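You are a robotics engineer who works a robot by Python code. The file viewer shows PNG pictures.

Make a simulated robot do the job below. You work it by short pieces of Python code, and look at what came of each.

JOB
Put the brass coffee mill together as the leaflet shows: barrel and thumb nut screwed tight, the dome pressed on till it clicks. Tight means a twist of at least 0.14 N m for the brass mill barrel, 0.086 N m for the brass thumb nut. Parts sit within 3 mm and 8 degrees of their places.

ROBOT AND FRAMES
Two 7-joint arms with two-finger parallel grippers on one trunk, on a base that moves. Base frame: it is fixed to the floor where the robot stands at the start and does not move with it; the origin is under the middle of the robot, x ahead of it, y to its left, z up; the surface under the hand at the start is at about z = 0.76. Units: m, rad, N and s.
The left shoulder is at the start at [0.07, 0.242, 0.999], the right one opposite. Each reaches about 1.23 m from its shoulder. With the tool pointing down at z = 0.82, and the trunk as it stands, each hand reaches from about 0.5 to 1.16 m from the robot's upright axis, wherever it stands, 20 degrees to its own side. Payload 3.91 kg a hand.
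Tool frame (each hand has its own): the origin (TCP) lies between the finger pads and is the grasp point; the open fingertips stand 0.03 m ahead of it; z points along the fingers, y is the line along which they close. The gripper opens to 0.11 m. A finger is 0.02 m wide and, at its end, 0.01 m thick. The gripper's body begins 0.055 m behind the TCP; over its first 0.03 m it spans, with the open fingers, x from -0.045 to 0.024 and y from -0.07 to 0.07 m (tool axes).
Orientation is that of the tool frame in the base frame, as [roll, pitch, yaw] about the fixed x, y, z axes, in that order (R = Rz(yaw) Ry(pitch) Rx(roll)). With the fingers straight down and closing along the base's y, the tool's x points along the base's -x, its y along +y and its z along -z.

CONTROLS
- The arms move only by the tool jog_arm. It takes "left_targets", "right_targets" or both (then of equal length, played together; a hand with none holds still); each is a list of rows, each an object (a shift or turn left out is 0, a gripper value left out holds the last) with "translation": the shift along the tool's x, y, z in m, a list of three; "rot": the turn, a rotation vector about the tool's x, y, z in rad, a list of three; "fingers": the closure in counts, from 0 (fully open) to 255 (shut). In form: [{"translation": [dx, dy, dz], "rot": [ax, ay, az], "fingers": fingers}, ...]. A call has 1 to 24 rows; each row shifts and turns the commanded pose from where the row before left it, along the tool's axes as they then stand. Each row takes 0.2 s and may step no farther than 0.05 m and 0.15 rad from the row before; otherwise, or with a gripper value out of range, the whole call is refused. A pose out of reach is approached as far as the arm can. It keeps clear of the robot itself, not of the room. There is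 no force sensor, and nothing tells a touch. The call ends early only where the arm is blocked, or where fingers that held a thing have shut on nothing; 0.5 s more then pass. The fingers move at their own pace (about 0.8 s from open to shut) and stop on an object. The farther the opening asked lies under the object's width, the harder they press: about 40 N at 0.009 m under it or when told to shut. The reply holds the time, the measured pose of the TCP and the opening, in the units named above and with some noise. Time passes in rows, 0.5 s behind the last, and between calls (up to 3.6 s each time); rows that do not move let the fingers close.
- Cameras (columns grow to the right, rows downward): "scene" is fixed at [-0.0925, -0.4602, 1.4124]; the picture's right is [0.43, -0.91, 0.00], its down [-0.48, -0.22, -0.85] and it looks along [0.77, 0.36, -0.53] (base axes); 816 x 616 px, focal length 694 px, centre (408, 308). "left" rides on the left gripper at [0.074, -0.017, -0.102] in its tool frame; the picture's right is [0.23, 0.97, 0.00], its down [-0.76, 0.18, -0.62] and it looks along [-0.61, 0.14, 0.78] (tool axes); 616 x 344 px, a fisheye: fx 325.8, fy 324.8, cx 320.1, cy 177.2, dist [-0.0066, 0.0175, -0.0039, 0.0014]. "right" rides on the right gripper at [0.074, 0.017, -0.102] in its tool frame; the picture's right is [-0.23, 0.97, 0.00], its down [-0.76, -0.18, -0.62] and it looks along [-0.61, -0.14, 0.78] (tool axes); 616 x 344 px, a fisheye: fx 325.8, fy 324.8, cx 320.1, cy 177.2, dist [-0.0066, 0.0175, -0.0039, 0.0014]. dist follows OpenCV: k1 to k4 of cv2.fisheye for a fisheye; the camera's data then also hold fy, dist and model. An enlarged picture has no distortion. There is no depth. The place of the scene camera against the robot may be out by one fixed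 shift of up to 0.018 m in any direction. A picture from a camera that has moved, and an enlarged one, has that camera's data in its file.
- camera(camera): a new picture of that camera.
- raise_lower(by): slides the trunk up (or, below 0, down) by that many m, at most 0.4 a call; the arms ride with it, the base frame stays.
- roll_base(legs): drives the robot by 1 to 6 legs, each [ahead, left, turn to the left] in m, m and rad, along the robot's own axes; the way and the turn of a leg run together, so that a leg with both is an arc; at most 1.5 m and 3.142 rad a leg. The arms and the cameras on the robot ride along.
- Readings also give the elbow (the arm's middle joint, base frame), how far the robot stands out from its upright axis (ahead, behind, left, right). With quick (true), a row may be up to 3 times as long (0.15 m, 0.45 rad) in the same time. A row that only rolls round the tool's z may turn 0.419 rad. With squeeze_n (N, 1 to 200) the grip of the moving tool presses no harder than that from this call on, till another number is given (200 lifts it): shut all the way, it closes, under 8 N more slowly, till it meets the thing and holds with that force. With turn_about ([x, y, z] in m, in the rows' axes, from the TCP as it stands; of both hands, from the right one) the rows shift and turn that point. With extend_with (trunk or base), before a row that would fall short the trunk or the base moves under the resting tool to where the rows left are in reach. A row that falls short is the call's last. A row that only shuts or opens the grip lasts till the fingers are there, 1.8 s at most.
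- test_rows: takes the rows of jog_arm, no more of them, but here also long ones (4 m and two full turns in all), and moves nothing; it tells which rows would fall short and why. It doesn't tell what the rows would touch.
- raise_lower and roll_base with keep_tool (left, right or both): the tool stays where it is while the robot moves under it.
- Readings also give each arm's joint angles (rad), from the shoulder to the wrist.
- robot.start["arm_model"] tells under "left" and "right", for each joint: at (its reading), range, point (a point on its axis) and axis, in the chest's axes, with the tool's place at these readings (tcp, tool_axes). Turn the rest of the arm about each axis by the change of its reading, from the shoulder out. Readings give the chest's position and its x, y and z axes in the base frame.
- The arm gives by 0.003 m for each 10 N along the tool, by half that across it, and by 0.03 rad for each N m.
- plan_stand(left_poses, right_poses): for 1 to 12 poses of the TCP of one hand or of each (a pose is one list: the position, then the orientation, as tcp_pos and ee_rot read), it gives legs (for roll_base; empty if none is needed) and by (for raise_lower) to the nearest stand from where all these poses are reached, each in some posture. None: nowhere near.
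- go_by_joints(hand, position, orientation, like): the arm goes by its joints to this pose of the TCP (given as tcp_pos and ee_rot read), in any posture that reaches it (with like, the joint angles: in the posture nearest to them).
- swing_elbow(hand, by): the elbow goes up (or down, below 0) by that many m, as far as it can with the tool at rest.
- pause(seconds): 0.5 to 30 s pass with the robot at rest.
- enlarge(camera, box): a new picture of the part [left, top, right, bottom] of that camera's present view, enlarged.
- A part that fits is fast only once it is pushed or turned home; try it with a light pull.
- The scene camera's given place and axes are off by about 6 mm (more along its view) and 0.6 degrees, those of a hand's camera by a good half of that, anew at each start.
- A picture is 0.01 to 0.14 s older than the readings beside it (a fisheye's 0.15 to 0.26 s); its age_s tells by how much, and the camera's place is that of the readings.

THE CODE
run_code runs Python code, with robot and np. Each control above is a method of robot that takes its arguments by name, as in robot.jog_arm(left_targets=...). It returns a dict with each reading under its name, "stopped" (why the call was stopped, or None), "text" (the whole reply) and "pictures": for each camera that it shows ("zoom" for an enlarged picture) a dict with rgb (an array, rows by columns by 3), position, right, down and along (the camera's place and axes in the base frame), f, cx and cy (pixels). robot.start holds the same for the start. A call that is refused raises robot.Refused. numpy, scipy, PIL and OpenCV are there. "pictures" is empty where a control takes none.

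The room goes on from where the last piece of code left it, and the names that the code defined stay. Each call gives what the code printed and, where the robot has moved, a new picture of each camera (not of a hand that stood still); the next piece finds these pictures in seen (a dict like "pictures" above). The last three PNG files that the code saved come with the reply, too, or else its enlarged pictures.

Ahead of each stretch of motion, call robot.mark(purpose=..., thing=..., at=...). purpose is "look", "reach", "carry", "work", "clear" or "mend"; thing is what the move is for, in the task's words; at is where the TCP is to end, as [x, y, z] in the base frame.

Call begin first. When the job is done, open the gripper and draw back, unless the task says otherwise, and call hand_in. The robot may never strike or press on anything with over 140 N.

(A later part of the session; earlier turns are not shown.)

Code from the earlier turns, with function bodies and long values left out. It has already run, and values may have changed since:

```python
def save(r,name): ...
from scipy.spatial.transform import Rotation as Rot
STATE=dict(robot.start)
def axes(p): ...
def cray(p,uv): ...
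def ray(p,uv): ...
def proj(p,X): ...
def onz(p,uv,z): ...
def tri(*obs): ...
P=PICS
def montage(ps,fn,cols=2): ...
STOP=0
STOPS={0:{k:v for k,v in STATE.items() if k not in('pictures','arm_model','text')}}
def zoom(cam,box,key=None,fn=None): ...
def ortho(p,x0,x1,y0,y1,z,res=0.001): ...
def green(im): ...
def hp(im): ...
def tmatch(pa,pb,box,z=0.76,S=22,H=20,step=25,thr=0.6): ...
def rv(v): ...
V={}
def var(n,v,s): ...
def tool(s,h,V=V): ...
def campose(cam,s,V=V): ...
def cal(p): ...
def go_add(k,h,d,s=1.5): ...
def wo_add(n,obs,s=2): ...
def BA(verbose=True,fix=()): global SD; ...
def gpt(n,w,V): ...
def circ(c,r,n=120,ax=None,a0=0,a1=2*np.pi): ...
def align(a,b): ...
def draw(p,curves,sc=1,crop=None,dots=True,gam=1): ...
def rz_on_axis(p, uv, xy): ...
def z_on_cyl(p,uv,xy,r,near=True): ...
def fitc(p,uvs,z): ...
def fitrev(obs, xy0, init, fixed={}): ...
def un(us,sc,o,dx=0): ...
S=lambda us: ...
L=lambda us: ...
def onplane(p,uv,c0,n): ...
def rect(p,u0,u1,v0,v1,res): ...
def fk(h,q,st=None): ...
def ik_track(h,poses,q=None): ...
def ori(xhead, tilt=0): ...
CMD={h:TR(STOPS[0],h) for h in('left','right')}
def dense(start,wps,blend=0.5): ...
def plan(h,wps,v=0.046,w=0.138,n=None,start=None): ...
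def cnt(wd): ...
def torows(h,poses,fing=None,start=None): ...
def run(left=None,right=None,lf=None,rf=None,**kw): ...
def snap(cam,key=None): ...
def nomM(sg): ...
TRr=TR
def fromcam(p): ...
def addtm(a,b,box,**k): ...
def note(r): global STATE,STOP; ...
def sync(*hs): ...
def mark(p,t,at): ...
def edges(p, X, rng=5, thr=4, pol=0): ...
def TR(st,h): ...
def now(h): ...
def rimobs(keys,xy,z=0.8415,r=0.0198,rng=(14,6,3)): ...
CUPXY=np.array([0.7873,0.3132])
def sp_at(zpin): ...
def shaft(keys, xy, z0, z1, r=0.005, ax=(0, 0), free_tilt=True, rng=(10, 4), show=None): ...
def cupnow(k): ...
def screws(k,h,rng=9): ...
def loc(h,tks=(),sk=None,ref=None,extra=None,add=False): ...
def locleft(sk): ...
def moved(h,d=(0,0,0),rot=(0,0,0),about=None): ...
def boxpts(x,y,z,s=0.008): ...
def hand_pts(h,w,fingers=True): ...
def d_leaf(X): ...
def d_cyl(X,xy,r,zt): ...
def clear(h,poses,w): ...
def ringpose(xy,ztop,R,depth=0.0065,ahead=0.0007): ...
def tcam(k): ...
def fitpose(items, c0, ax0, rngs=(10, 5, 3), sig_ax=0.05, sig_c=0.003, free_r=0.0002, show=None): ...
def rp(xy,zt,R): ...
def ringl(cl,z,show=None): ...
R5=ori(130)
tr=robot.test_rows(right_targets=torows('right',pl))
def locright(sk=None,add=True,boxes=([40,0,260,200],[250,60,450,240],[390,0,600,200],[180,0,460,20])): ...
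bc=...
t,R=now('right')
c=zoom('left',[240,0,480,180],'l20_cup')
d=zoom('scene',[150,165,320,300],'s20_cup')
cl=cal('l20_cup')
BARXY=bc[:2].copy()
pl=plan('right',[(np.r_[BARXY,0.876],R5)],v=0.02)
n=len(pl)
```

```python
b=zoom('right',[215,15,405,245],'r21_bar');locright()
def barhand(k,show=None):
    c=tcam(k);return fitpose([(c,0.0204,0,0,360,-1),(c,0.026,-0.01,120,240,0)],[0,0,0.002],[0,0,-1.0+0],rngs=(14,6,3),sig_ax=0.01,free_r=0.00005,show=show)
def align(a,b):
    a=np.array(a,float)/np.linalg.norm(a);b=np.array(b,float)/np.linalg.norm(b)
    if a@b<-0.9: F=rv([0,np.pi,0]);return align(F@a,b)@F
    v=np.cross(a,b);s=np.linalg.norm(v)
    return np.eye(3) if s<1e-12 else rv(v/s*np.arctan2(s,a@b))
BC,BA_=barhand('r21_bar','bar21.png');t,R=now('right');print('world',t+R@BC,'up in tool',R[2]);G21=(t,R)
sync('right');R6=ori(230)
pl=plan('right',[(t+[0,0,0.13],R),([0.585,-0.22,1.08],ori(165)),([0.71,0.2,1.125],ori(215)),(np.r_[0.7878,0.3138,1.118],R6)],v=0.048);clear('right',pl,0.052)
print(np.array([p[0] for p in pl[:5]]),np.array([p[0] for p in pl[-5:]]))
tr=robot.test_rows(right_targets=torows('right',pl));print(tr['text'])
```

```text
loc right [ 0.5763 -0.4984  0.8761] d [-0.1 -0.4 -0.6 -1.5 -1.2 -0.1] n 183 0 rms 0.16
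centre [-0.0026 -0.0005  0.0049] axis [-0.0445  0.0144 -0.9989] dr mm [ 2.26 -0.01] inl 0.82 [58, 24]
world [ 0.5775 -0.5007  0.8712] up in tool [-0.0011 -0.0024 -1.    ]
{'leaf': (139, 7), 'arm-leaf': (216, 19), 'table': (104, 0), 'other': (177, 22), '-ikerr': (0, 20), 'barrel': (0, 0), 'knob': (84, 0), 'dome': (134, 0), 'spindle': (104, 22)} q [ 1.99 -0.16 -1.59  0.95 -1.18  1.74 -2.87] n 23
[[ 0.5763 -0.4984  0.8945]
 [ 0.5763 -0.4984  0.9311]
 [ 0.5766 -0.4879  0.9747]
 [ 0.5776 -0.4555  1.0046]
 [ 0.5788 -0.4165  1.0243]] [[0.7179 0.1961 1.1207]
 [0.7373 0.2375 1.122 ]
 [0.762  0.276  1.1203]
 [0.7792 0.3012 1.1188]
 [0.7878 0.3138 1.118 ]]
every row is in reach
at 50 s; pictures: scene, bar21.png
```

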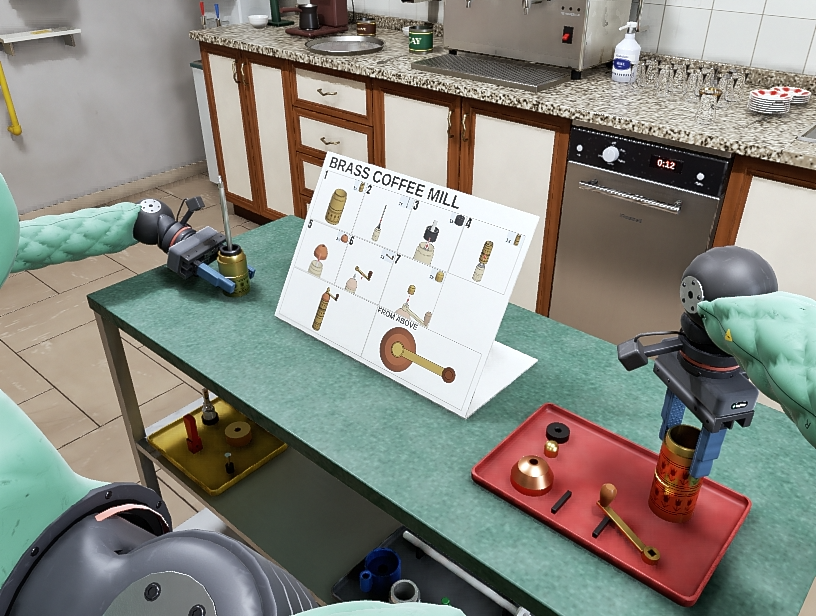

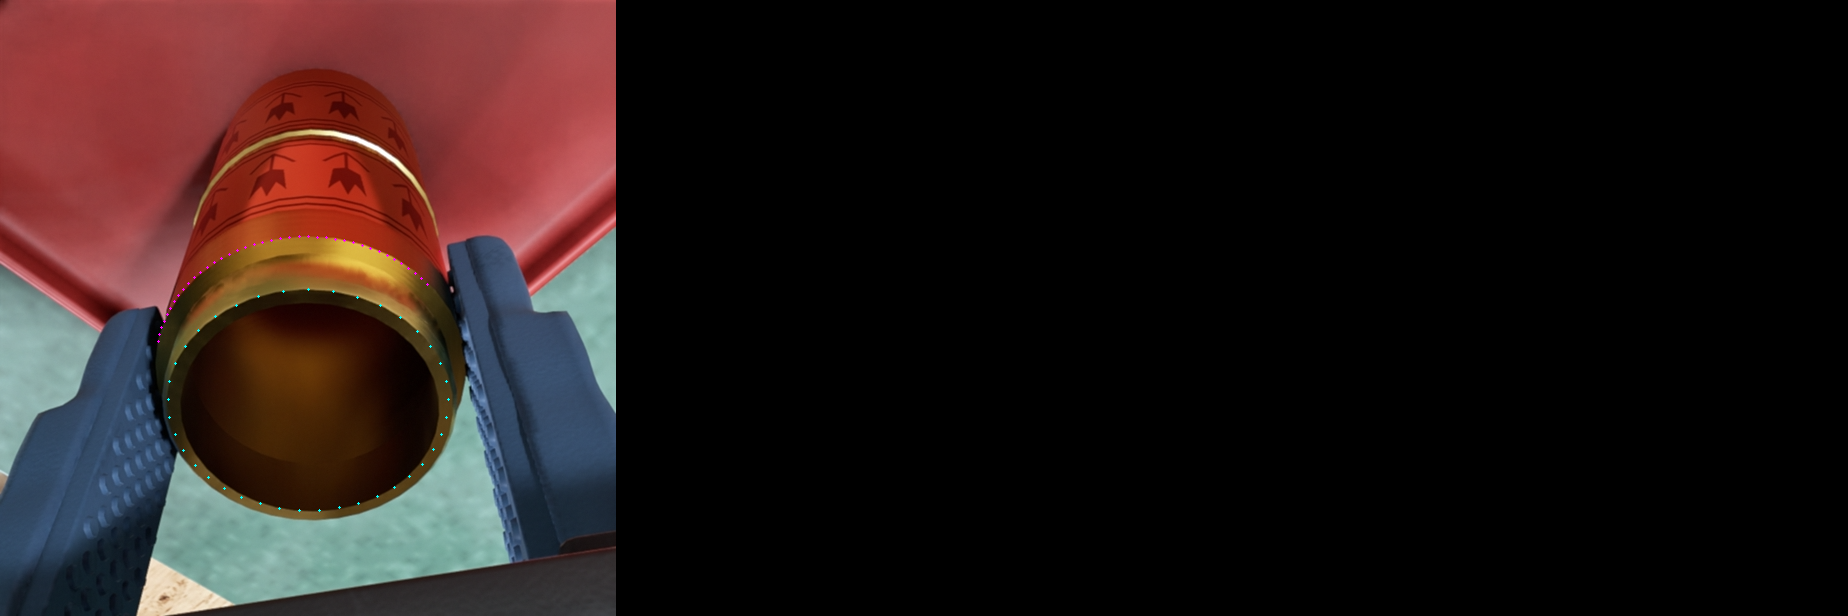

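```python
mark('carry','brass mill barrel',np.r_[CUPXY,0.945])
r=run(right=pl)
```

```text
stop 22 t 56.0 stopped: None chest [0.0111, 0.0052, 0.9984] [0.0106, 0.0056, 0.9999]
  left [0.787  0.3213 0.7949] err mm [-0.4  1.5 -0.4] rot mrad [1. 2. 0.] w 0.0512 q [ 1.18  1.1  -1.26  1.65  2.54 -1.07  1.74] elbow [0.33 0.71 0.9 ]
  right [0.7845 0.3164 1.1187] err mm [-3.3  2.6  0.7] rot mrad [-1. -0. -1.] w 0.0512 q [ 2.02 -0.14 -1.6   1.   -1.16  1.72 -2.84] elbow [ 0.55 -0.13  1.23]
at 56 s; pictures: scene, right
```

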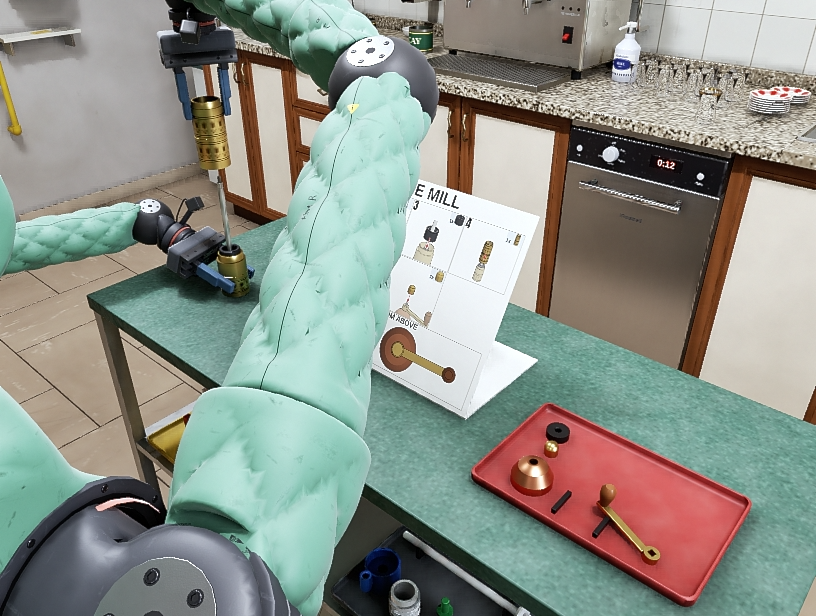

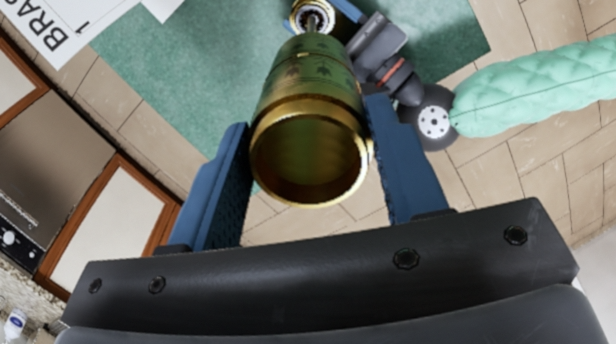

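```python
a=zoom('scene',[140,85,290,198],'s22_bar');b=zoom('right',[215,15,405,245],'r22_bar');zoom('scene',[135,20,271,123],'s22_top');locright('s22_top')
def barhand(k,c0=(-0.0012,0,0.0025),show=None):
    c=tcam(k);return fitpose([(c,0.0204,0,0,360,-1),(c,0.026,-0.01,130,215,0),(c,0.026,-0.11,135,215,0)],c0,[0,0,-1.],rngs=(6,4,3),sig_ax=0.01,free_r=0.00005,show=show)
barhand('r21_bar');BC,BA_=barhand('r22_bar');t,R=now('right');w=t+R@BC;ax=R@BA_;print(w,ax,w-0.11*ax)
cs=[circ(w,0.0204,ax=ax),circ(w-0.01*ax,0.026,ax=ax),circ(w-0.11*ax,0.026,ax=ax)]
shaft([('s22_bar',1.012,1.075)],w[:2],1.0,0,r=0.026)
montage([draw(cal('s22_bar'),cs),draw(cal('r22_bar'),cs)],'bar22.png')
```

```text
loc right [0.7862 0.3171 1.1184] d [ 1.7  0.8 -0.3  2.2  0.7  1.8] n 121 4 rms 0.37
centre [-0.0015  0.      0.002 ] axis [-0.0037  0.0047 -1.    ] dr mm [-0. -0.  0.] inl 1.0 [68, 17, 16]
centre [-0.0016 -0.      0.0022] axis [-0.0044  0.0036 -1.    ] dr mm [ 0.02 -0.02  0.  ] inl 0.99 [43, 17, 16]
[0.7872 0.3183 1.1162] [0.0004 0.0042 1.    ] [0.7872 0.3179 1.0062]
shaft xy [0.7868 0.3168] slope [-0.0905 -0.0751] r 0.02597 inl 0.67 50
at 56 s; pictures: bar22.png
```

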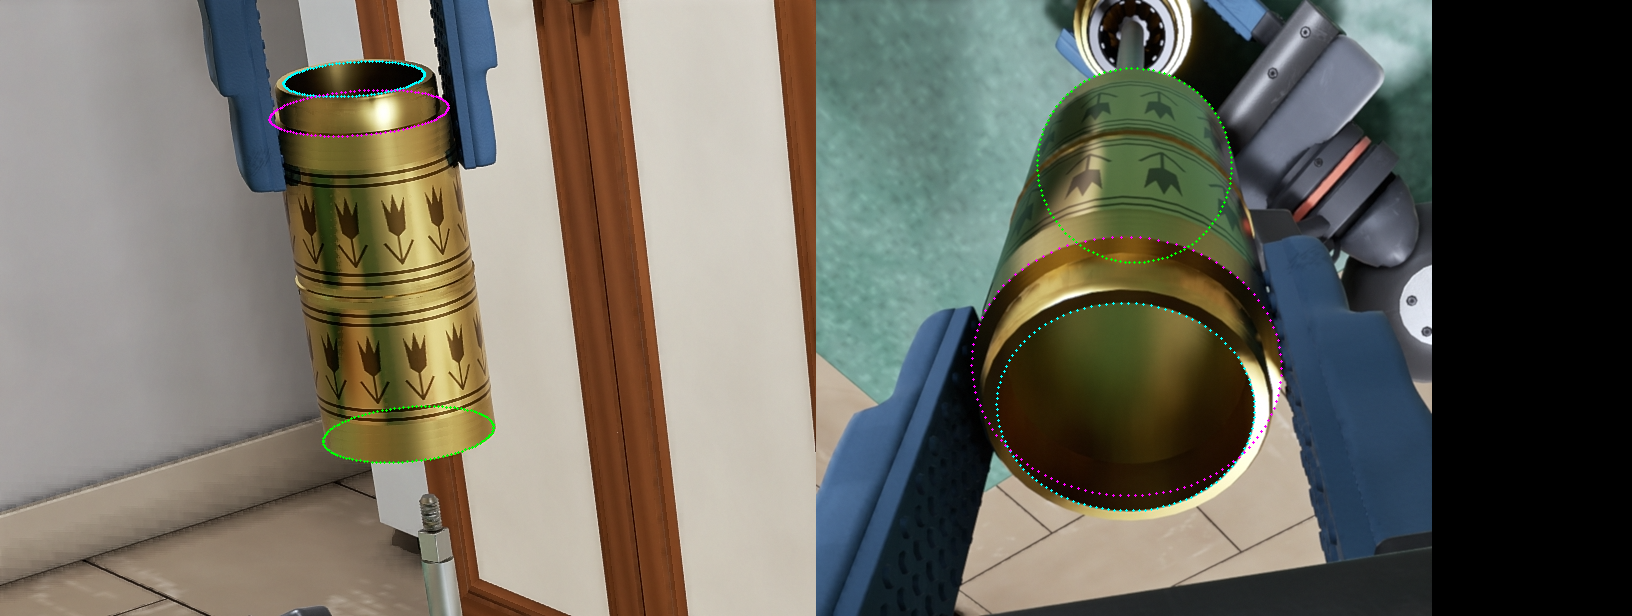

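```python
sync('right');t,R=CMD['right'];R6=align(R@BA_,[0,0,1])@R;BB=BC-0.11*BA_
def bp(xy,zb,R): return (np.r_[xy,zb]-R@BB,R)
CUPXY=np.array([0.7872,0.3134])
r=run(right=plan('right',[bp([0.7877,0.3138],0.985,R6),bp(CUPXY,0.852,R6)],v=0.03))
```

```text
stop 23 t 57.9 stopped: None chest [0.0113, 0.0051, 0.9986] [0.0108, 0.0055, 0.9999]
  left [0.787  0.3213 0.795 ] err mm [-0.4  1.5 -0.4] rot mrad [1. 1. 1.] w 0.0512 q [ 1.18  1.1  -1.26  1.65  2.54 -1.07  1.74] elbow [0.33 0.71 0.9 ]
  right [0.7845 0.3099 0.9663] err mm [-1.7 -2.3  2.1] rot mrad [-1.  3.  0.] w 0.0512 q [ 1.88 -0.09 -1.68  1.18 -1.24  1.55 -2.77] elbow [ 0.58 -0.16  1.16]
at 58 s; pictures: scene, right
```

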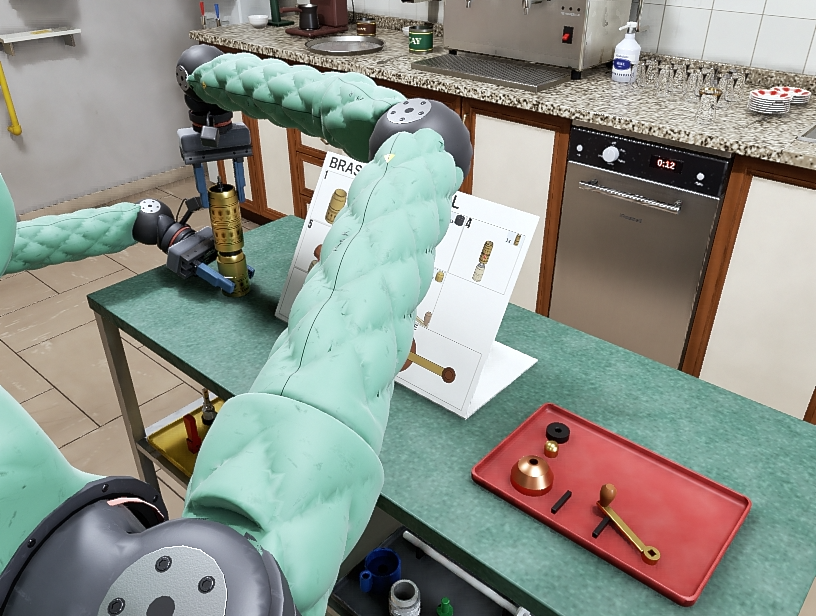

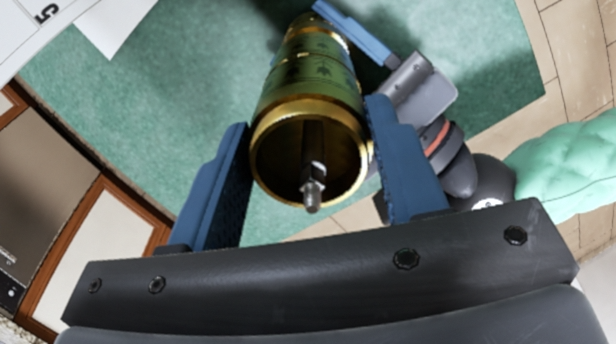

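```python
def barlook(tag,zb,show='bar.png'):
    zoom('scene',[155,185,305,298],'s%s'%tag);zoom('left',[220,0,500,190],'l%s'%tag);zoom('right',[215,5,405,245],'r%s'%tag);zoom('scene',[150,115,286,218],'st%s'%tag)
    locleft('s%s'%tag);locright('st%s'%tag,add=False)
    cs,cl=cal('s%s'%tag),cal('l%s'%tag)
    c,a=barhand('r%s'%tag,BC);t,R=now('right');w=t+R@c;ax=R@a;print(' hand: top',w,'ax',ax,'bottom',w-0.11*ax)
    print('cup shoulder');cc,_=fitpose([(cl,0.026,0,25,155,0),(cs,0.026,0,150,290,0)],np.r_[CUPXY,0.83],[0,0,1],rngs=(5,3),sig_ax=1e-4,free_r=0.00002)
    print('barrel bottom');bb,_=fitpose([(cl,0.026,0,25,155,0),(cs,0.026,0,150,290,0)],w-0.11*ax,[0,0,1],rngs=(9,5,3),sig_ax=1e-4,free_r=0.00002)
    cv=[circ(cc,0.026,60),circ(bb,0.026,60)]
    montage([draw(cs,cv),draw(cl,cv),P['r%s'%tag]],'bar%s.png'%tag,3);return cc,bb,ax
cc,bb,ax=barlook('23',0.852)
```

```text
loc left [0.7871 0.3214 0.7952] d [ 0.1  0.1  0.3  1.1  1.1 -0.1] n 96 3 rms 0.2
loc right [0.7852 0.3101 0.9671] d [ 0.8  0.1  0.8  2.  -1.1 -0.4] n 80 4 rms 0.31
centre [-0.0016 -0.      0.0022] axis [-0.0045  0.0037 -1.    ] dr mm [ 0.01 -0.02  0.01] inl 0.97 [63, 17, 16]
 hand: top [0.7862 0.3113 0.9649] ax [ 0.0022 -0.0014  1.    ] bottom [0.786  0.3114 0.8549]
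cup shoulder
centre [0.7872 0.3135 0.8298] axis [0. 0. 1.] dr mm [-0. -0.] inl 0.98 [26, 28]
barrel bottom
centre [0.7859 0.311  0.855 ] axis [ 0. -0.  1.] dr mm [0. 0.] inl 0.97 [26, 28]
at 58 s; pictures: none, as the robot has not moved
```

```python
sync('right');d=cc-bb
a=moved('right',[d[0],d[1],-0.005]);b=moved('right',[d[0],d[1],-0.012])
r=run(right=[a,b])
```

```text
stop 24 t 58.6 stopped: None chest [0.0113, 0.0052, 0.9986] [0.0108, 0.0056, 0.9999]
  left [0.7871 0.3212 0.795 ] err mm [-0.3  1.4 -0.4] rot mrad [ 1.  2. -0.] w 0.0512 q [ 1.18  1.1  -1.26  1.65  2.54 -1.07  1.74] elbow [0.33 0.71 0.9 ]
  right [0.7855 0.3123 0.9542] err mm [-1.1 -0.4 -0.8] rot mrad [-2.  1. -1.] w 0.0512 q [ 1.87 -0.09 -1.69  1.18 -1.25  1.54 -2.76] elbow [ 0.58 -0.16  1.15]
at 59 s; pictures: scene, right
```

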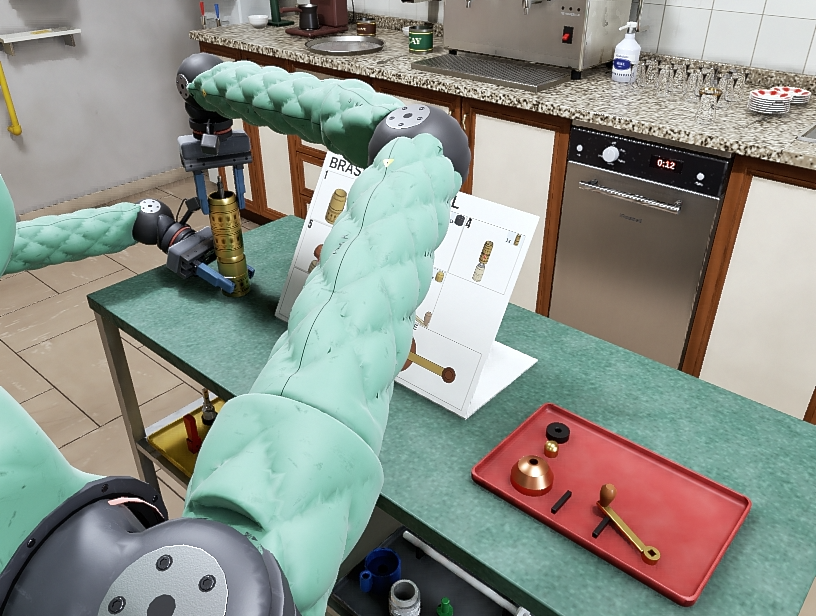

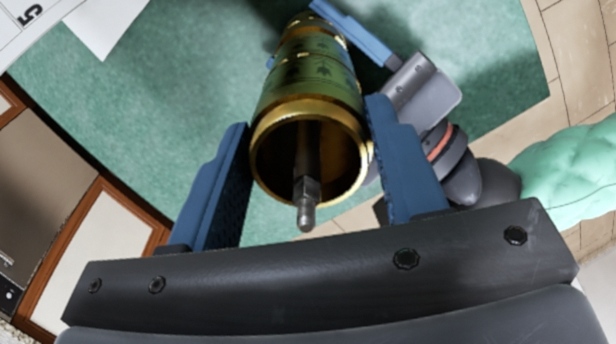

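```python
cc,bb,ax=barlook('24',0.843)
```

```text
loc left [0.787  0.3215 0.7953] d [-0.1  0.3  0.3 -0.1 -0.1  1.6] n 91 3 rms 0.65
loc right [0.7859 0.3126 0.9549] d [ 0.4  0.4  0.7  6.8 -4.  -0.7] n 75 4 rms 0.67
centre [-0.0016 -0.      0.0022] axis [-0.0049  0.0032 -1.    ] dr mm [ 0.02 -0.02  0.  ] inl 0.95 [67, 17, 16]
 hand: top [0.7869 0.3138 0.9527] ax [ 0.0003 -0.006   1.    ] bottom [0.7869 0.3145 0.8427]
cup shoulder
centre [0.787  0.3136 0.8298] axis [ 0. -0.  1.] dr mm [ 0. -0.] inl 1.0 [26, 28]
barrel bottom
centre [0.7863 0.313  0.8426] axis [-0.  0.  1.] dr mm [-0.  0.] inl 0.92 [16, 26]
at 59 s; pictures: none, as the robot has not moved
```

View /workdir/runs/start0/bar24.png

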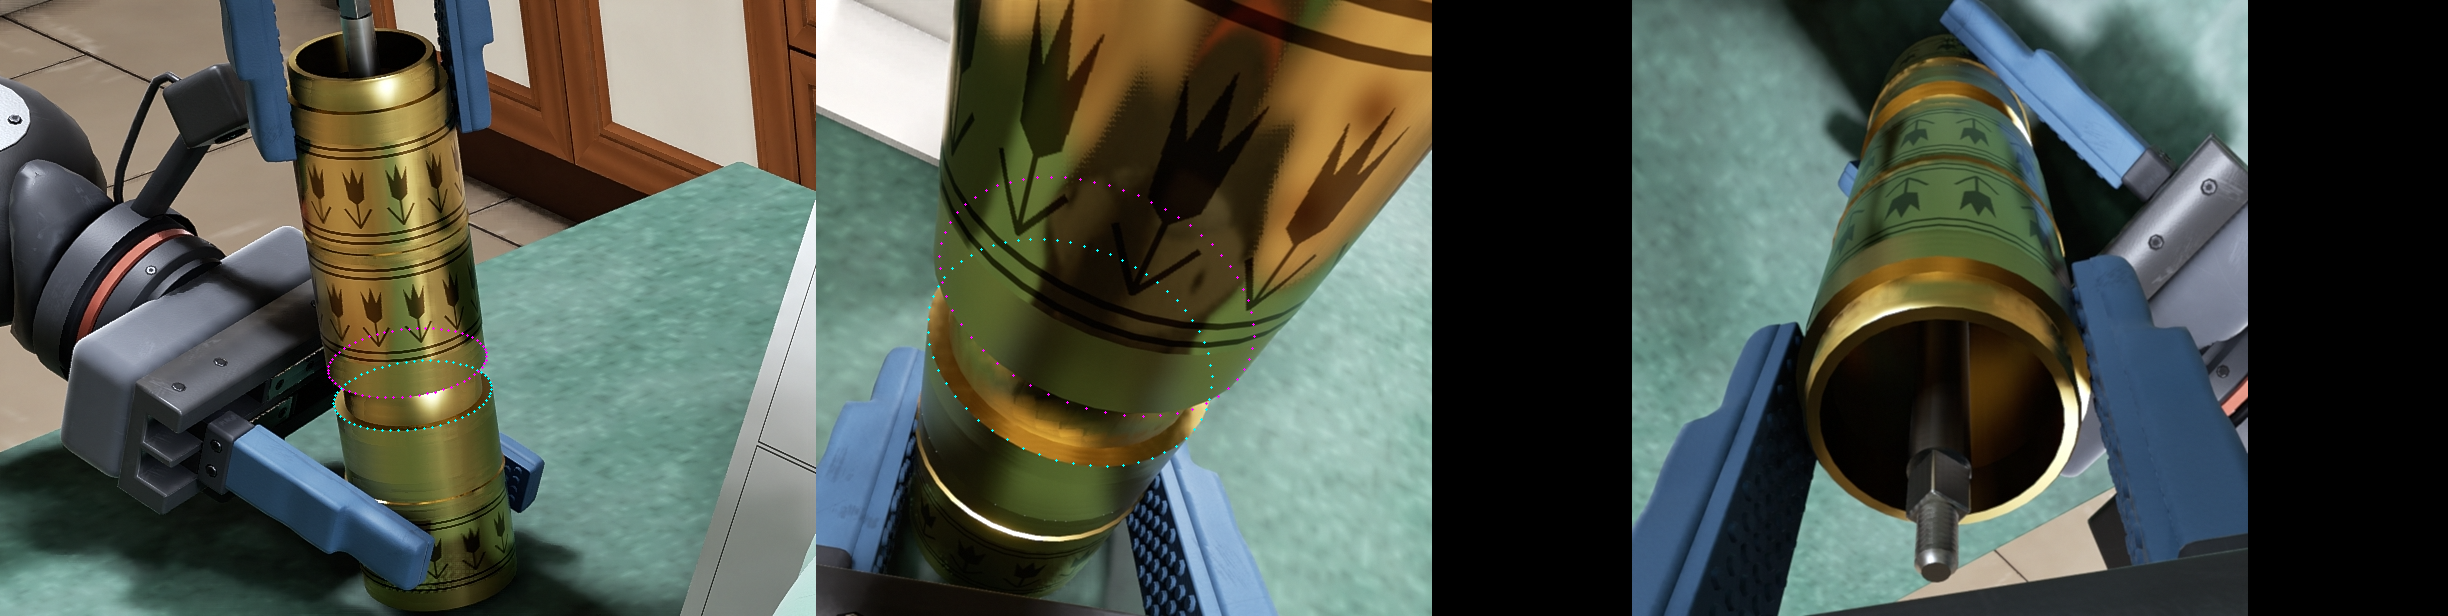

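```python
a=moved('right',[0.0007,0.0005,-0.001]);b=moved('right',[0.0007,0.0005,-0.005]);c=moved('right',[0.0007,0.0005,-0.0085])
r=run(right=[a,b,c])
```

```text
stop 25 t 59.5 stopped: None chest [0.0109, 0.005, 0.9987] [0.0104, 0.0054, 0.9999]
  left [0.7872 0.3216 0.795 ] err mm [-0.2  1.8 -0.4] rot mrad [-0.  1.  1.] w 0.0512 q [ 1.17  1.1  -1.26  1.65  2.54 -1.08  1.74] elbow [0.33 0.71 0.9 ]
  right [0.7852 0.3127 0.9484] err mm [-2.1 -0.4  1.9] rot mrad [-4. -1.  1.] w 0.0512 q [ 1.86 -0.09 -1.69  1.18 -1.25  1.54 -2.76] elbow [ 0.58 -0.16  1.15]
at 60 s; pictures: scene, right
```

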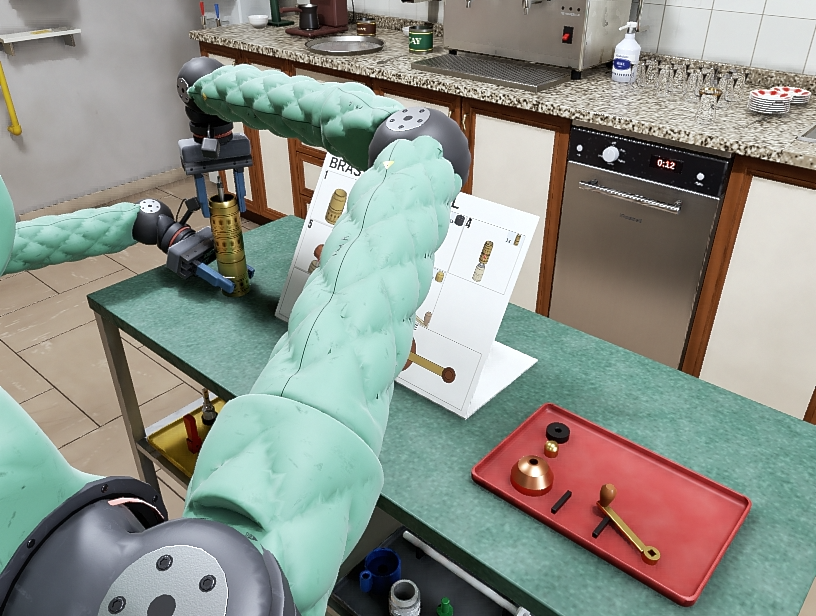

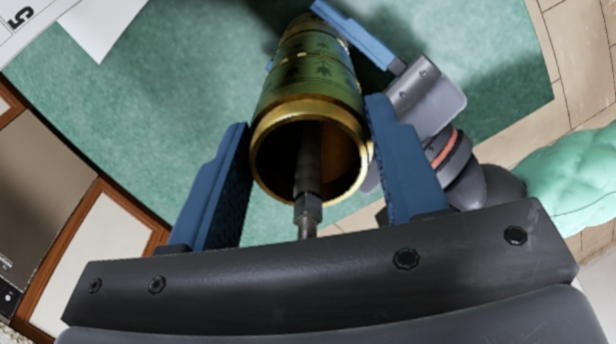

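```python
cc,bb,ax=barlook('25',0.835);print(STATE['text'])
```

```text
loc left [0.7872 0.3218 0.7953] d [ 0.1  0.2  0.4 -0.   3.9  1.5] n 93 3 rms 0.28
loc right [0.787  0.3133 0.948 ] d [ 1.8  0.7 -0.5  1.   1.  -1.7] n 74 4 rms 0.41
centre [-0.0016 -0.      0.0022] axis [-0.0087  0.005  -0.9999] dr mm [ 0.01 -0.02  0.01] inl 0.99 [64, 17, 16]
 hand: top [0.788  0.3146 0.9458] ax [0.0044 0.0054 1.    ] bottom [0.7876 0.314  0.8358]
cup shoulder
centre [0.7875 0.3139 0.8298] axis [0. 0. 1.] dr mm [-0.  0.] inl 1.0 [26, 28]
barrel bottom
centre [0.7875 0.3139 0.8359] axis [ 0. -0.  1.] dr mm [0. 0.] inl 0.98 [26, 28]
time_s: 59.5
left_tcp_pos: [0.7866, 0.3213, 0.7944]
left_ee_rot: [3.127, -1.194, -1.559]
left_width: 0.0512
left_joint angles: [1.173, 1.105, -1.265, 1.649, 2.545, -1.075, 1.738]
left_elbow: [0.327, 0.7117, 0.9024]
right_tcp_pos: [0.7854, 0.3128, 0.9495]
right_ee_rot: [3.139, 0.001, -2.268]
right_width: 0.0512
right_joint angles: [1.862, -0.089, -1.691, 1.183, -1.253, 1.536, -2.761]
right_elbow: [0.5826, -0.1583, 1.1481]
right joints allow a turn about the tool's z of: [5.411, -0.175]
trunk travel left (down, up): [-0.444, 0.496]
robot x, y, heading: [-0.0007, -0.0022, 0.0]
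stands out: [0.846, 0.27, 0.803, 0.311]
chest position: [0.0109, 0.005, 0.9987]
chest axes: [[0.9999, -0.0001, -0.0104], [0.0, 1.0, -0.0054], [0.0104, 0.0054, 0.9999]]
at 60 s; pictures: none, as the robot has not moved
```

View /workdir/runs/start0/bar25.png

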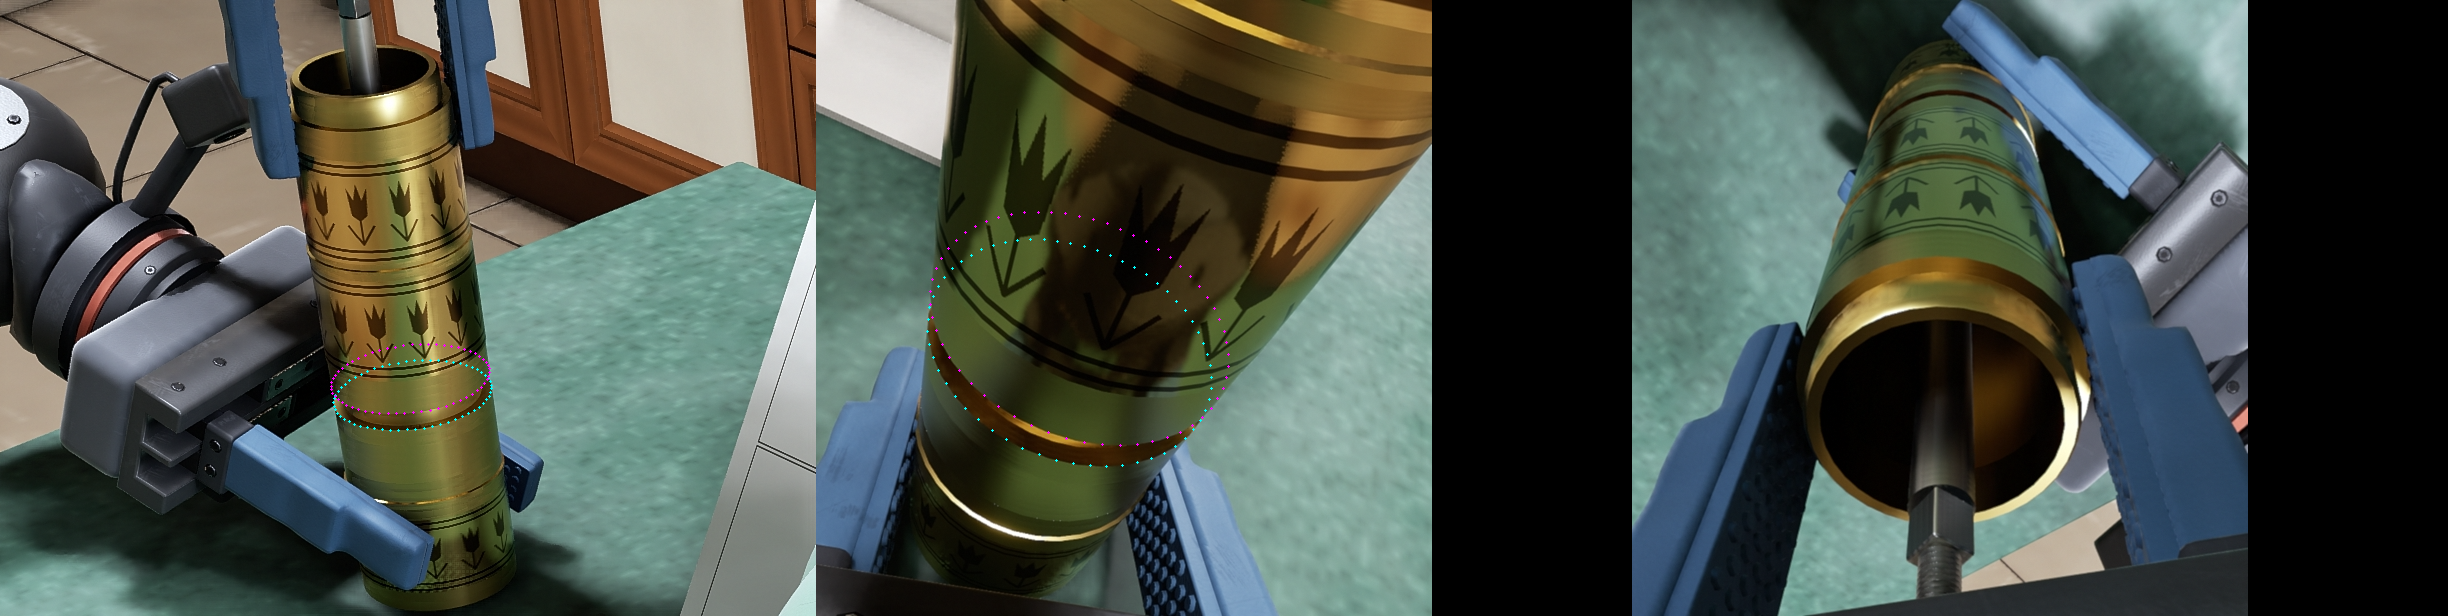

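```python
def helix(h,ang,dz,pt,axt,step=0.148,start=None):
    t,R=start or CMD[h];c=t+R@pt;a=R@axt/np.linalg.norm(axt);n=int(np.ceil(abs(ang)/step));out=[]
    for i in range(1,n+1): Q=rv(a*ang*i/n);out.append((c+Q@(t-c)+a*dz*i/n,Q@R))
    return out
BP=np.array([-0.0016,0,0.0022]);BAX=np.array([0.005,-0.004,1])
mark('work','brass mill barrel',np.r_[CUPXY,0.942])
r=run(right=helix('right',2.6,0.001,BP,BAX),squeeze_n=14)
```

```text
stop 26 t 63.5 stopped: None chest [0.0088, 0.0053, 0.9974] [0.0098, 0.0053, 0.9999]
  left [0.7872 0.3216 0.7949] err mm [-0.2  1.8 -0.4] rot mrad [-0.  1.  0.] w 0.0511 q [ 1.17  1.1  -1.26  1.65  2.55 -1.08  1.74] elbow [0.33 0.71 0.91]
  right [0.7872 0.3151 0.9475] err mm [-1.3 -0.8  1.9] rot mrad [-3.  1.  5.] w 0.0516 q [ 2.02 -0.14 -1.94  1.17 -0.99  1.39 -0.25] elbow [ 0.55 -0.13  1.22]
at 64 s; pictures: scene, right
```

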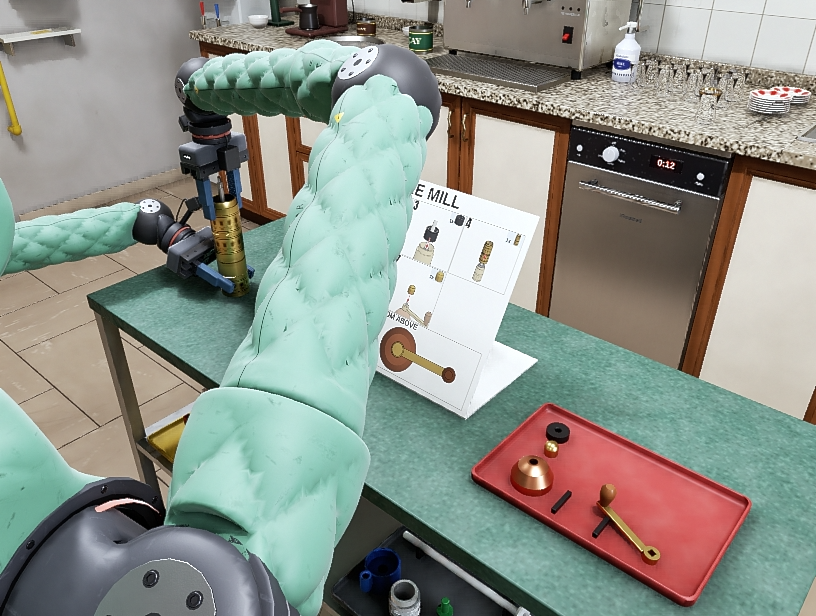

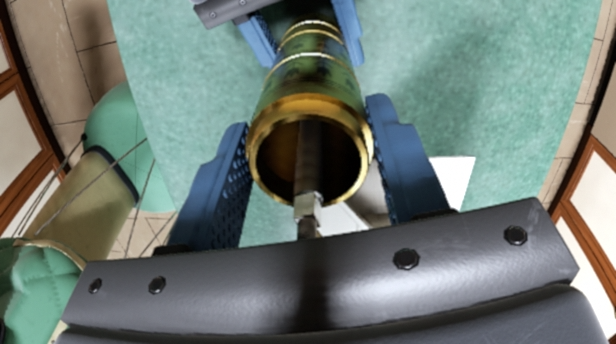

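```python
cc,bb,ax=barlook('26',0.835);print([l for l in STATE['text'].split('\n') if 'allow' in l])
```

```text
loc left [0.7872 0.3219 0.7954] d [0.1 0.3 0.4 1.  0.7 0.8] n 95 4 rms 0.72
loc right [0.7879 0.3152 0.9471] d [ 0.7  0.1 -0.4  0.5  0.3 50.2] n 37 0 rms 3.76
centre [-0.0014 -0.      0.0017] axis [-0.0032  0.0025 -1.    ] dr mm [-0.01  0.    0.  ] inl 0.98 [67, 17, 16]
 hand: top [0.7877 0.3138 0.9454] ax [0.002  0.0037 1.    ] bottom [0.7875 0.3134 0.8354]
cup shoulder
centre [0.7874 0.314  0.8298] axis [ 0. -0.  1.] dr mm [ 0. -0.] inl 1.0 [26, 28]
barrel bottom
centre [0.7873 0.314  0.8351] axis [ 0. -0.  1.] dr mm [ 0.01 -0.  ] inl 0.93 [26, 28]
["right joints allow a turn about the tool's z of: [2.793, -2.793]"]
at 64 s; pictures: none, as the robot has not moved
```

View /workdir/runs/start0/bar26.png

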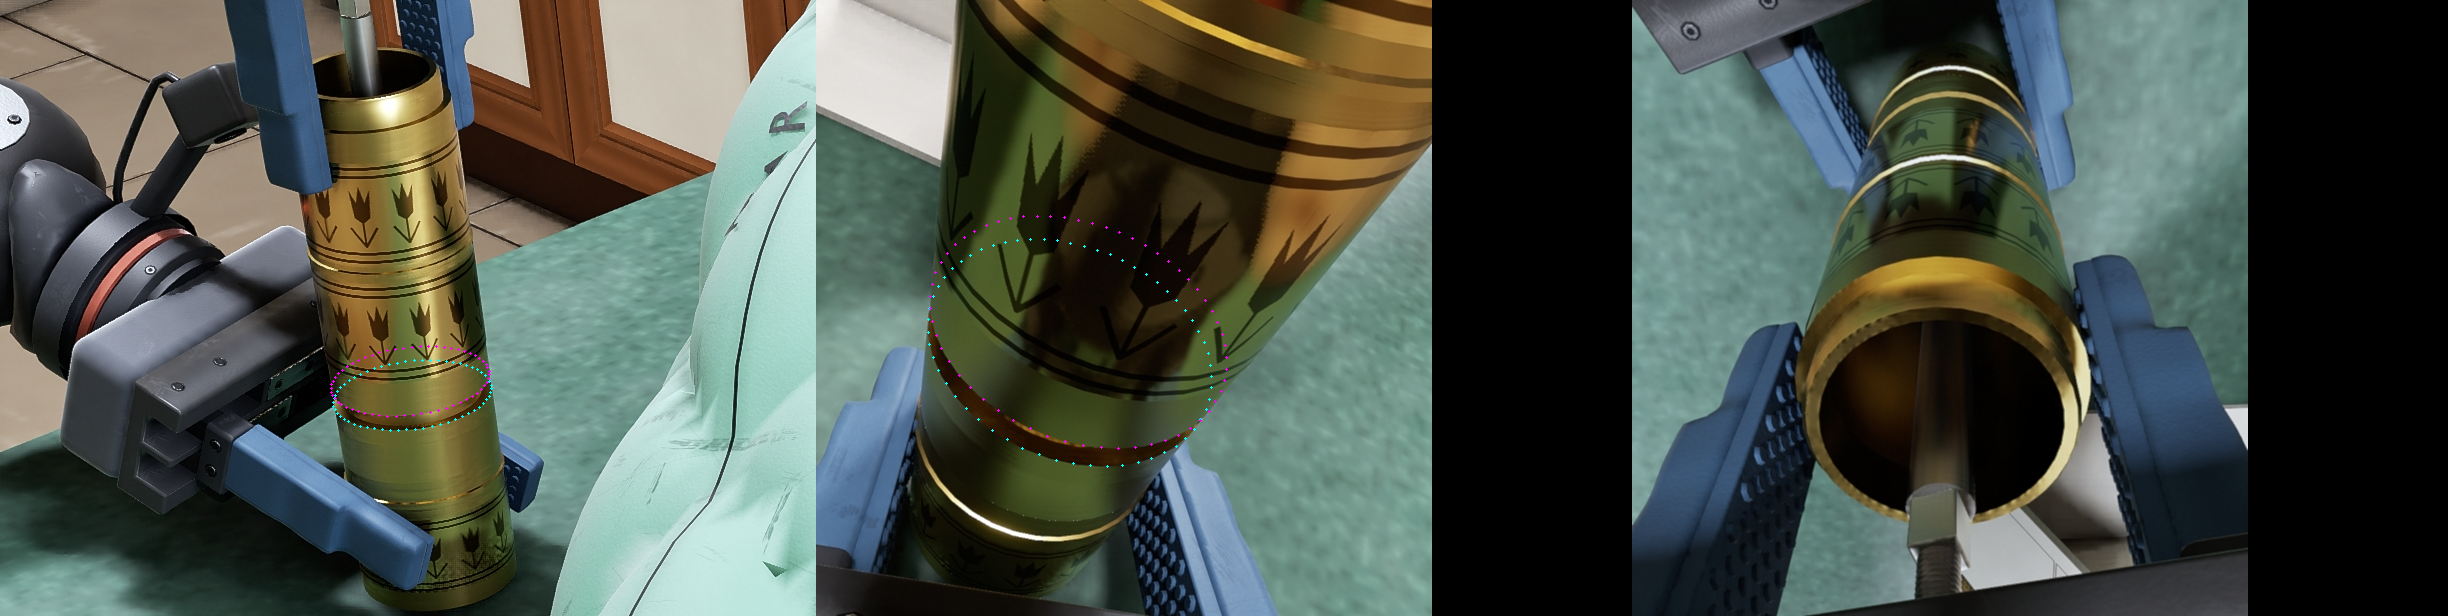

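```python
V[('n',26,'right')][:]=0
def roll(h,ang,about,step=0.4,pre=(),post=(),**kw):
    n=int(np.ceil(abs(ang)/step));rows=list(pre)+[{'rot':[0,0,float(ang/n)]} for _ in range(n)]+list(post)
    ab=np.array(about,float);r=robot.jog_arm(**{h+'_targets':rows},turn_about=[float(x) for x in ab],**kw)
    t,R=CMD[h];c=t+R@ab
    for w in rows: c=c+R@np.array(w.get('translation',[0,0,0]));R=R@rv(w.get('rot',[0,0,0]))
    CMD[h]=(c-R@ab,R);note(r);print([l for l in r['text'].split('\n') if 'allow' in l])
    if r['stopped']: print(r['text'])
    return r
r=roll('right',2.75,[-0.0013,-0.0001,0],step=0.31)
```

```text
stop 27 t 65.7 stopped: None chest [0.0087, 0.0051, 0.9981] [0.0096, 0.0058, 0.9999]
  left [0.7872 0.3212 0.795 ] err mm [-0.2  1.4 -0.3] rot mrad [-0.  0.  0.] w 0.0511 q [ 1.17  1.1  -1.26  1.65  2.55 -1.08  1.74] elbow [0.33 0.71 0.91]
  right [0.7866 0.3128 0.9459] err mm [-1.8 -0.6  0.3] rot mrad [-1. -2.  4.] w 0.0516 q [ 2.15 -0.2  -2.14  1.18 -0.76  1.26  2.41] elbow [ 0.52 -0.11  1.27]
["right joints allow a turn about the tool's z of: [0.698, -5.585]"]
at 66 s; pictures: scene, right
```

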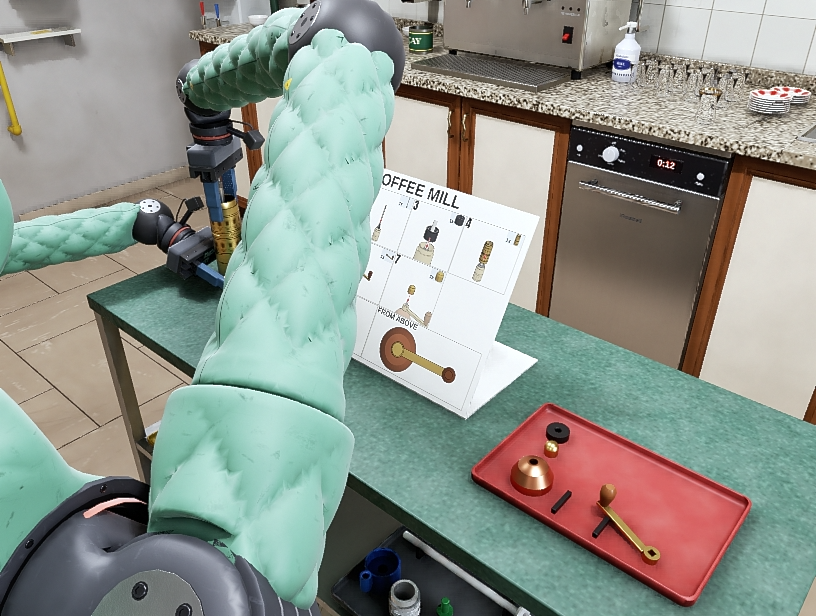

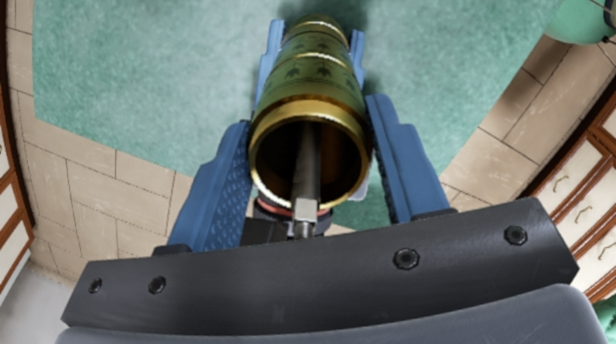

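```python
_tm=tmatch
def tmatch(*a,**k):
    m=_tm(*a,**k)
    if len(m)>3:
        d=np.array([x[3] for x in m]);md=np.median(d,0);m=[x for x,e in zip(m,d) if np.linalg.norm(e-md)<0.0015]
    return m
cc,bb,ax=barlook('27',0.835);print(CMD['right'],now('right'),TRr(STATE,'right'),STOPS[STOP]['right_cp'])
```

```text
loc left [0.7869 0.3219 0.7954] d [-0.3  0.7  0.4  0.6  2.2  2.1] n 89 3 rms 0.65
loc right [0.7871 0.3123 0.9459] d [ 0.5 -0.5  0.   0.1  0.2  0.4] n 0 4 rms 0.41
centre [-0.0015 -0.0001  0.0013] axis [-0.0025 -0.0012 -1.    ] dr mm [ 0.01 -0.01  0.01] inl 0.99 [66, 17, 16]
 hand: top [0.7869 0.3138 0.9446] ax [-0.002   0.0082  1.    ] bottom [0.7871 0.3128 0.8346]
cup shoulder
centre [0.7871 0.3141 0.8299] axis [0. 0. 1.] dr mm [-0. -0.] inl 0.98 [26, 17]
barrel bottom
centre [0.7871 0.3141 0.8344] axis [0. 0. 1.] dr mm [ 0. -0.] inl 0.98 [26, 14]
(array([0.7884, 0.3134, 0.9456]), array([[ 0.2331, -0.9725,  0.0009],
       [-0.9725, -0.2331, -0.0047],
       [ 0.0048,  0.0002, -1.    ]])) (array([0.7871, 0.3123, 0.9459]), array([[ 0.2373, -0.9714,  0.0025],
       [-0.9714, -0.2373, -0.0055],
       [ 0.006 , -0.0011, -1.    ]])) (array([0.7868, 0.3115, 0.9461]), array([[ 0.2365, -0.9716,  0.0032],
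       [-0.9716, -0.2365, -0.0064],
       [ 0.007 , -0.0016, -1.    ]])) (array([0.7865, 0.3141, 0.9457]), array([[ 0.2371, -0.9715,  0.0022],
       [-0.9715, -0.2371, -0.0049],
       [ 0.0052, -0.0009, -1.    ]]))
at 66 s; pictures: none, as the robot has not moved
```

View /workdir/runs/start0/bar27.png

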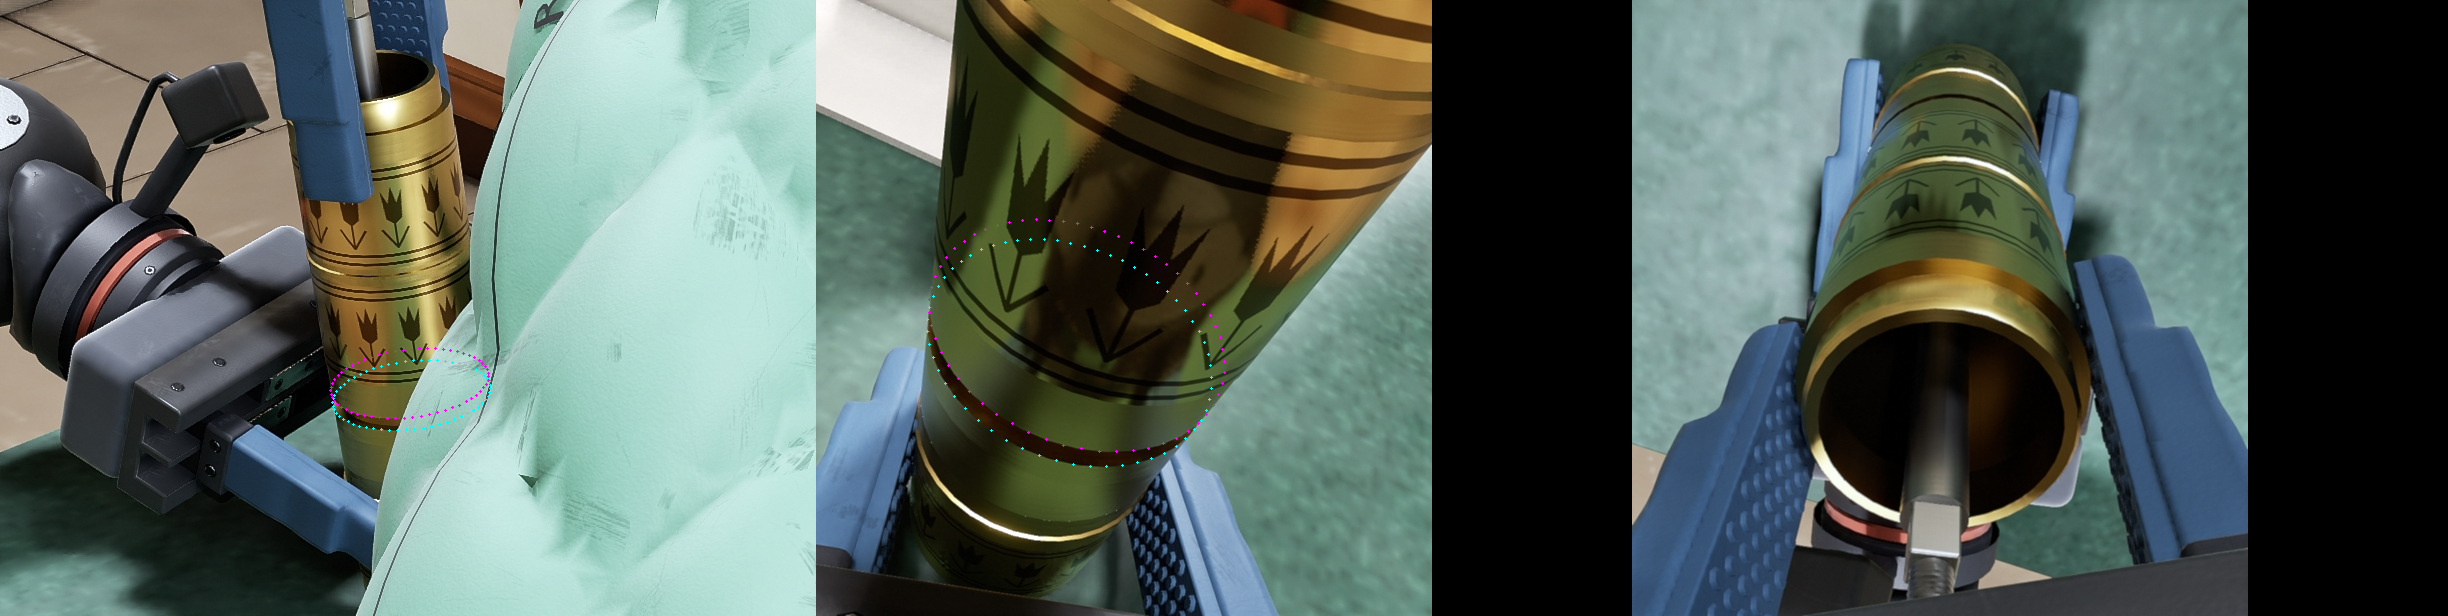

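```python
t,R=CMD['right'];lev=Rot.from_matrix(R.T@align(R[:,2],[0,0,-1])@R).as_rotvec()
r=roll('right',-5.0,[0,0,0],pre=[{'fingers':cnt(0.064)},{'translation':[-0.0013,0,0],'rot':[float(lev[0]),float(lev[1]),-0.14]}],post=[{'rot':[0,0,-0.14]}])
```

```text
stop 28 t 69.5 stopped: None chest [0.0105, 0.0049, 0.9979] [0.0107, 0.0056, 0.9999]
  left [0.7869 0.3211 0.7954] err mm [-0.5  1.3  0.1] rot mrad [1. 2. 0.] w 0.0511 q [ 1.18  1.1  -1.26  1.65  2.54 -1.07  1.74] elbow [0.33 0.71 0.9 ]
  right [0.7872 0.3143 0.9432] err mm [-0.9 -0.4 -2.4] rot mrad [ 1. -3.  5.] w 0.0639 q [ 1.79 -0.09 -1.6   1.18 -1.36  1.6  -2.68] elbow [ 0.59 -0.16  1.12]
["right joints allow a turn about the tool's z of: [5.934, -0.175]"]
at 70 s; pictures: scene, right
```

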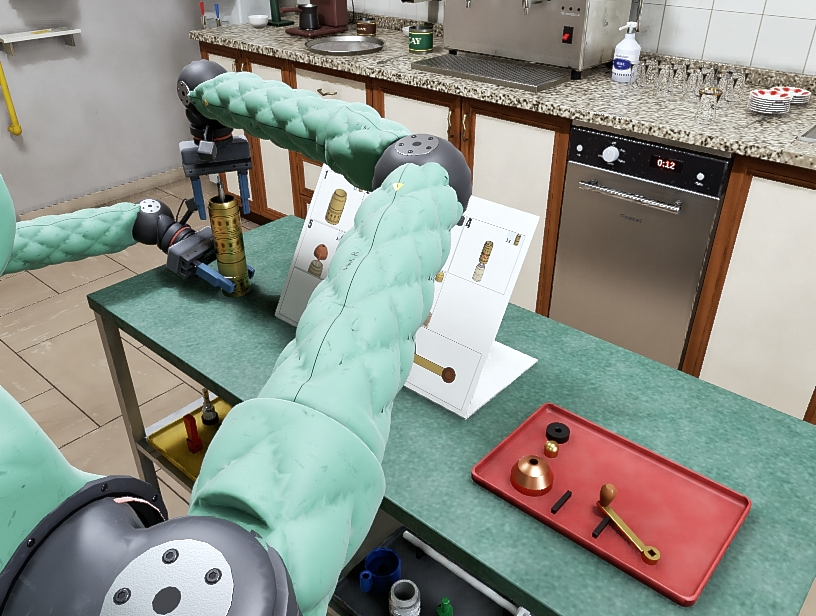

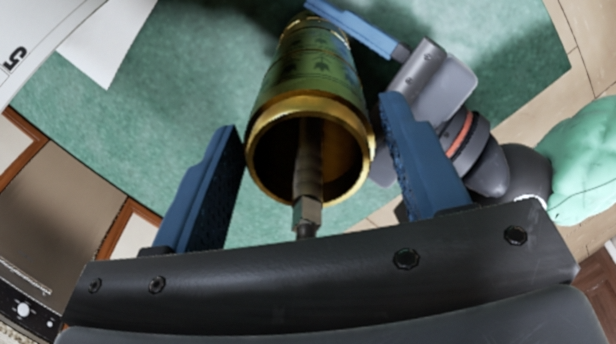

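```python
zoom('right',[215,5,405,245],'r28');c,a=barhand('r28',(0,0,0.001),show='bar28.png')
```

```text
centre [-0.0019 -0.0003  0.0034] axis [-0.0058  0.0092 -0.9999] dr mm [ 0.99  1.44 -0.  ] inl 0.95 [66, 17, 16]
at 70 s; pictures: bar28.png
```

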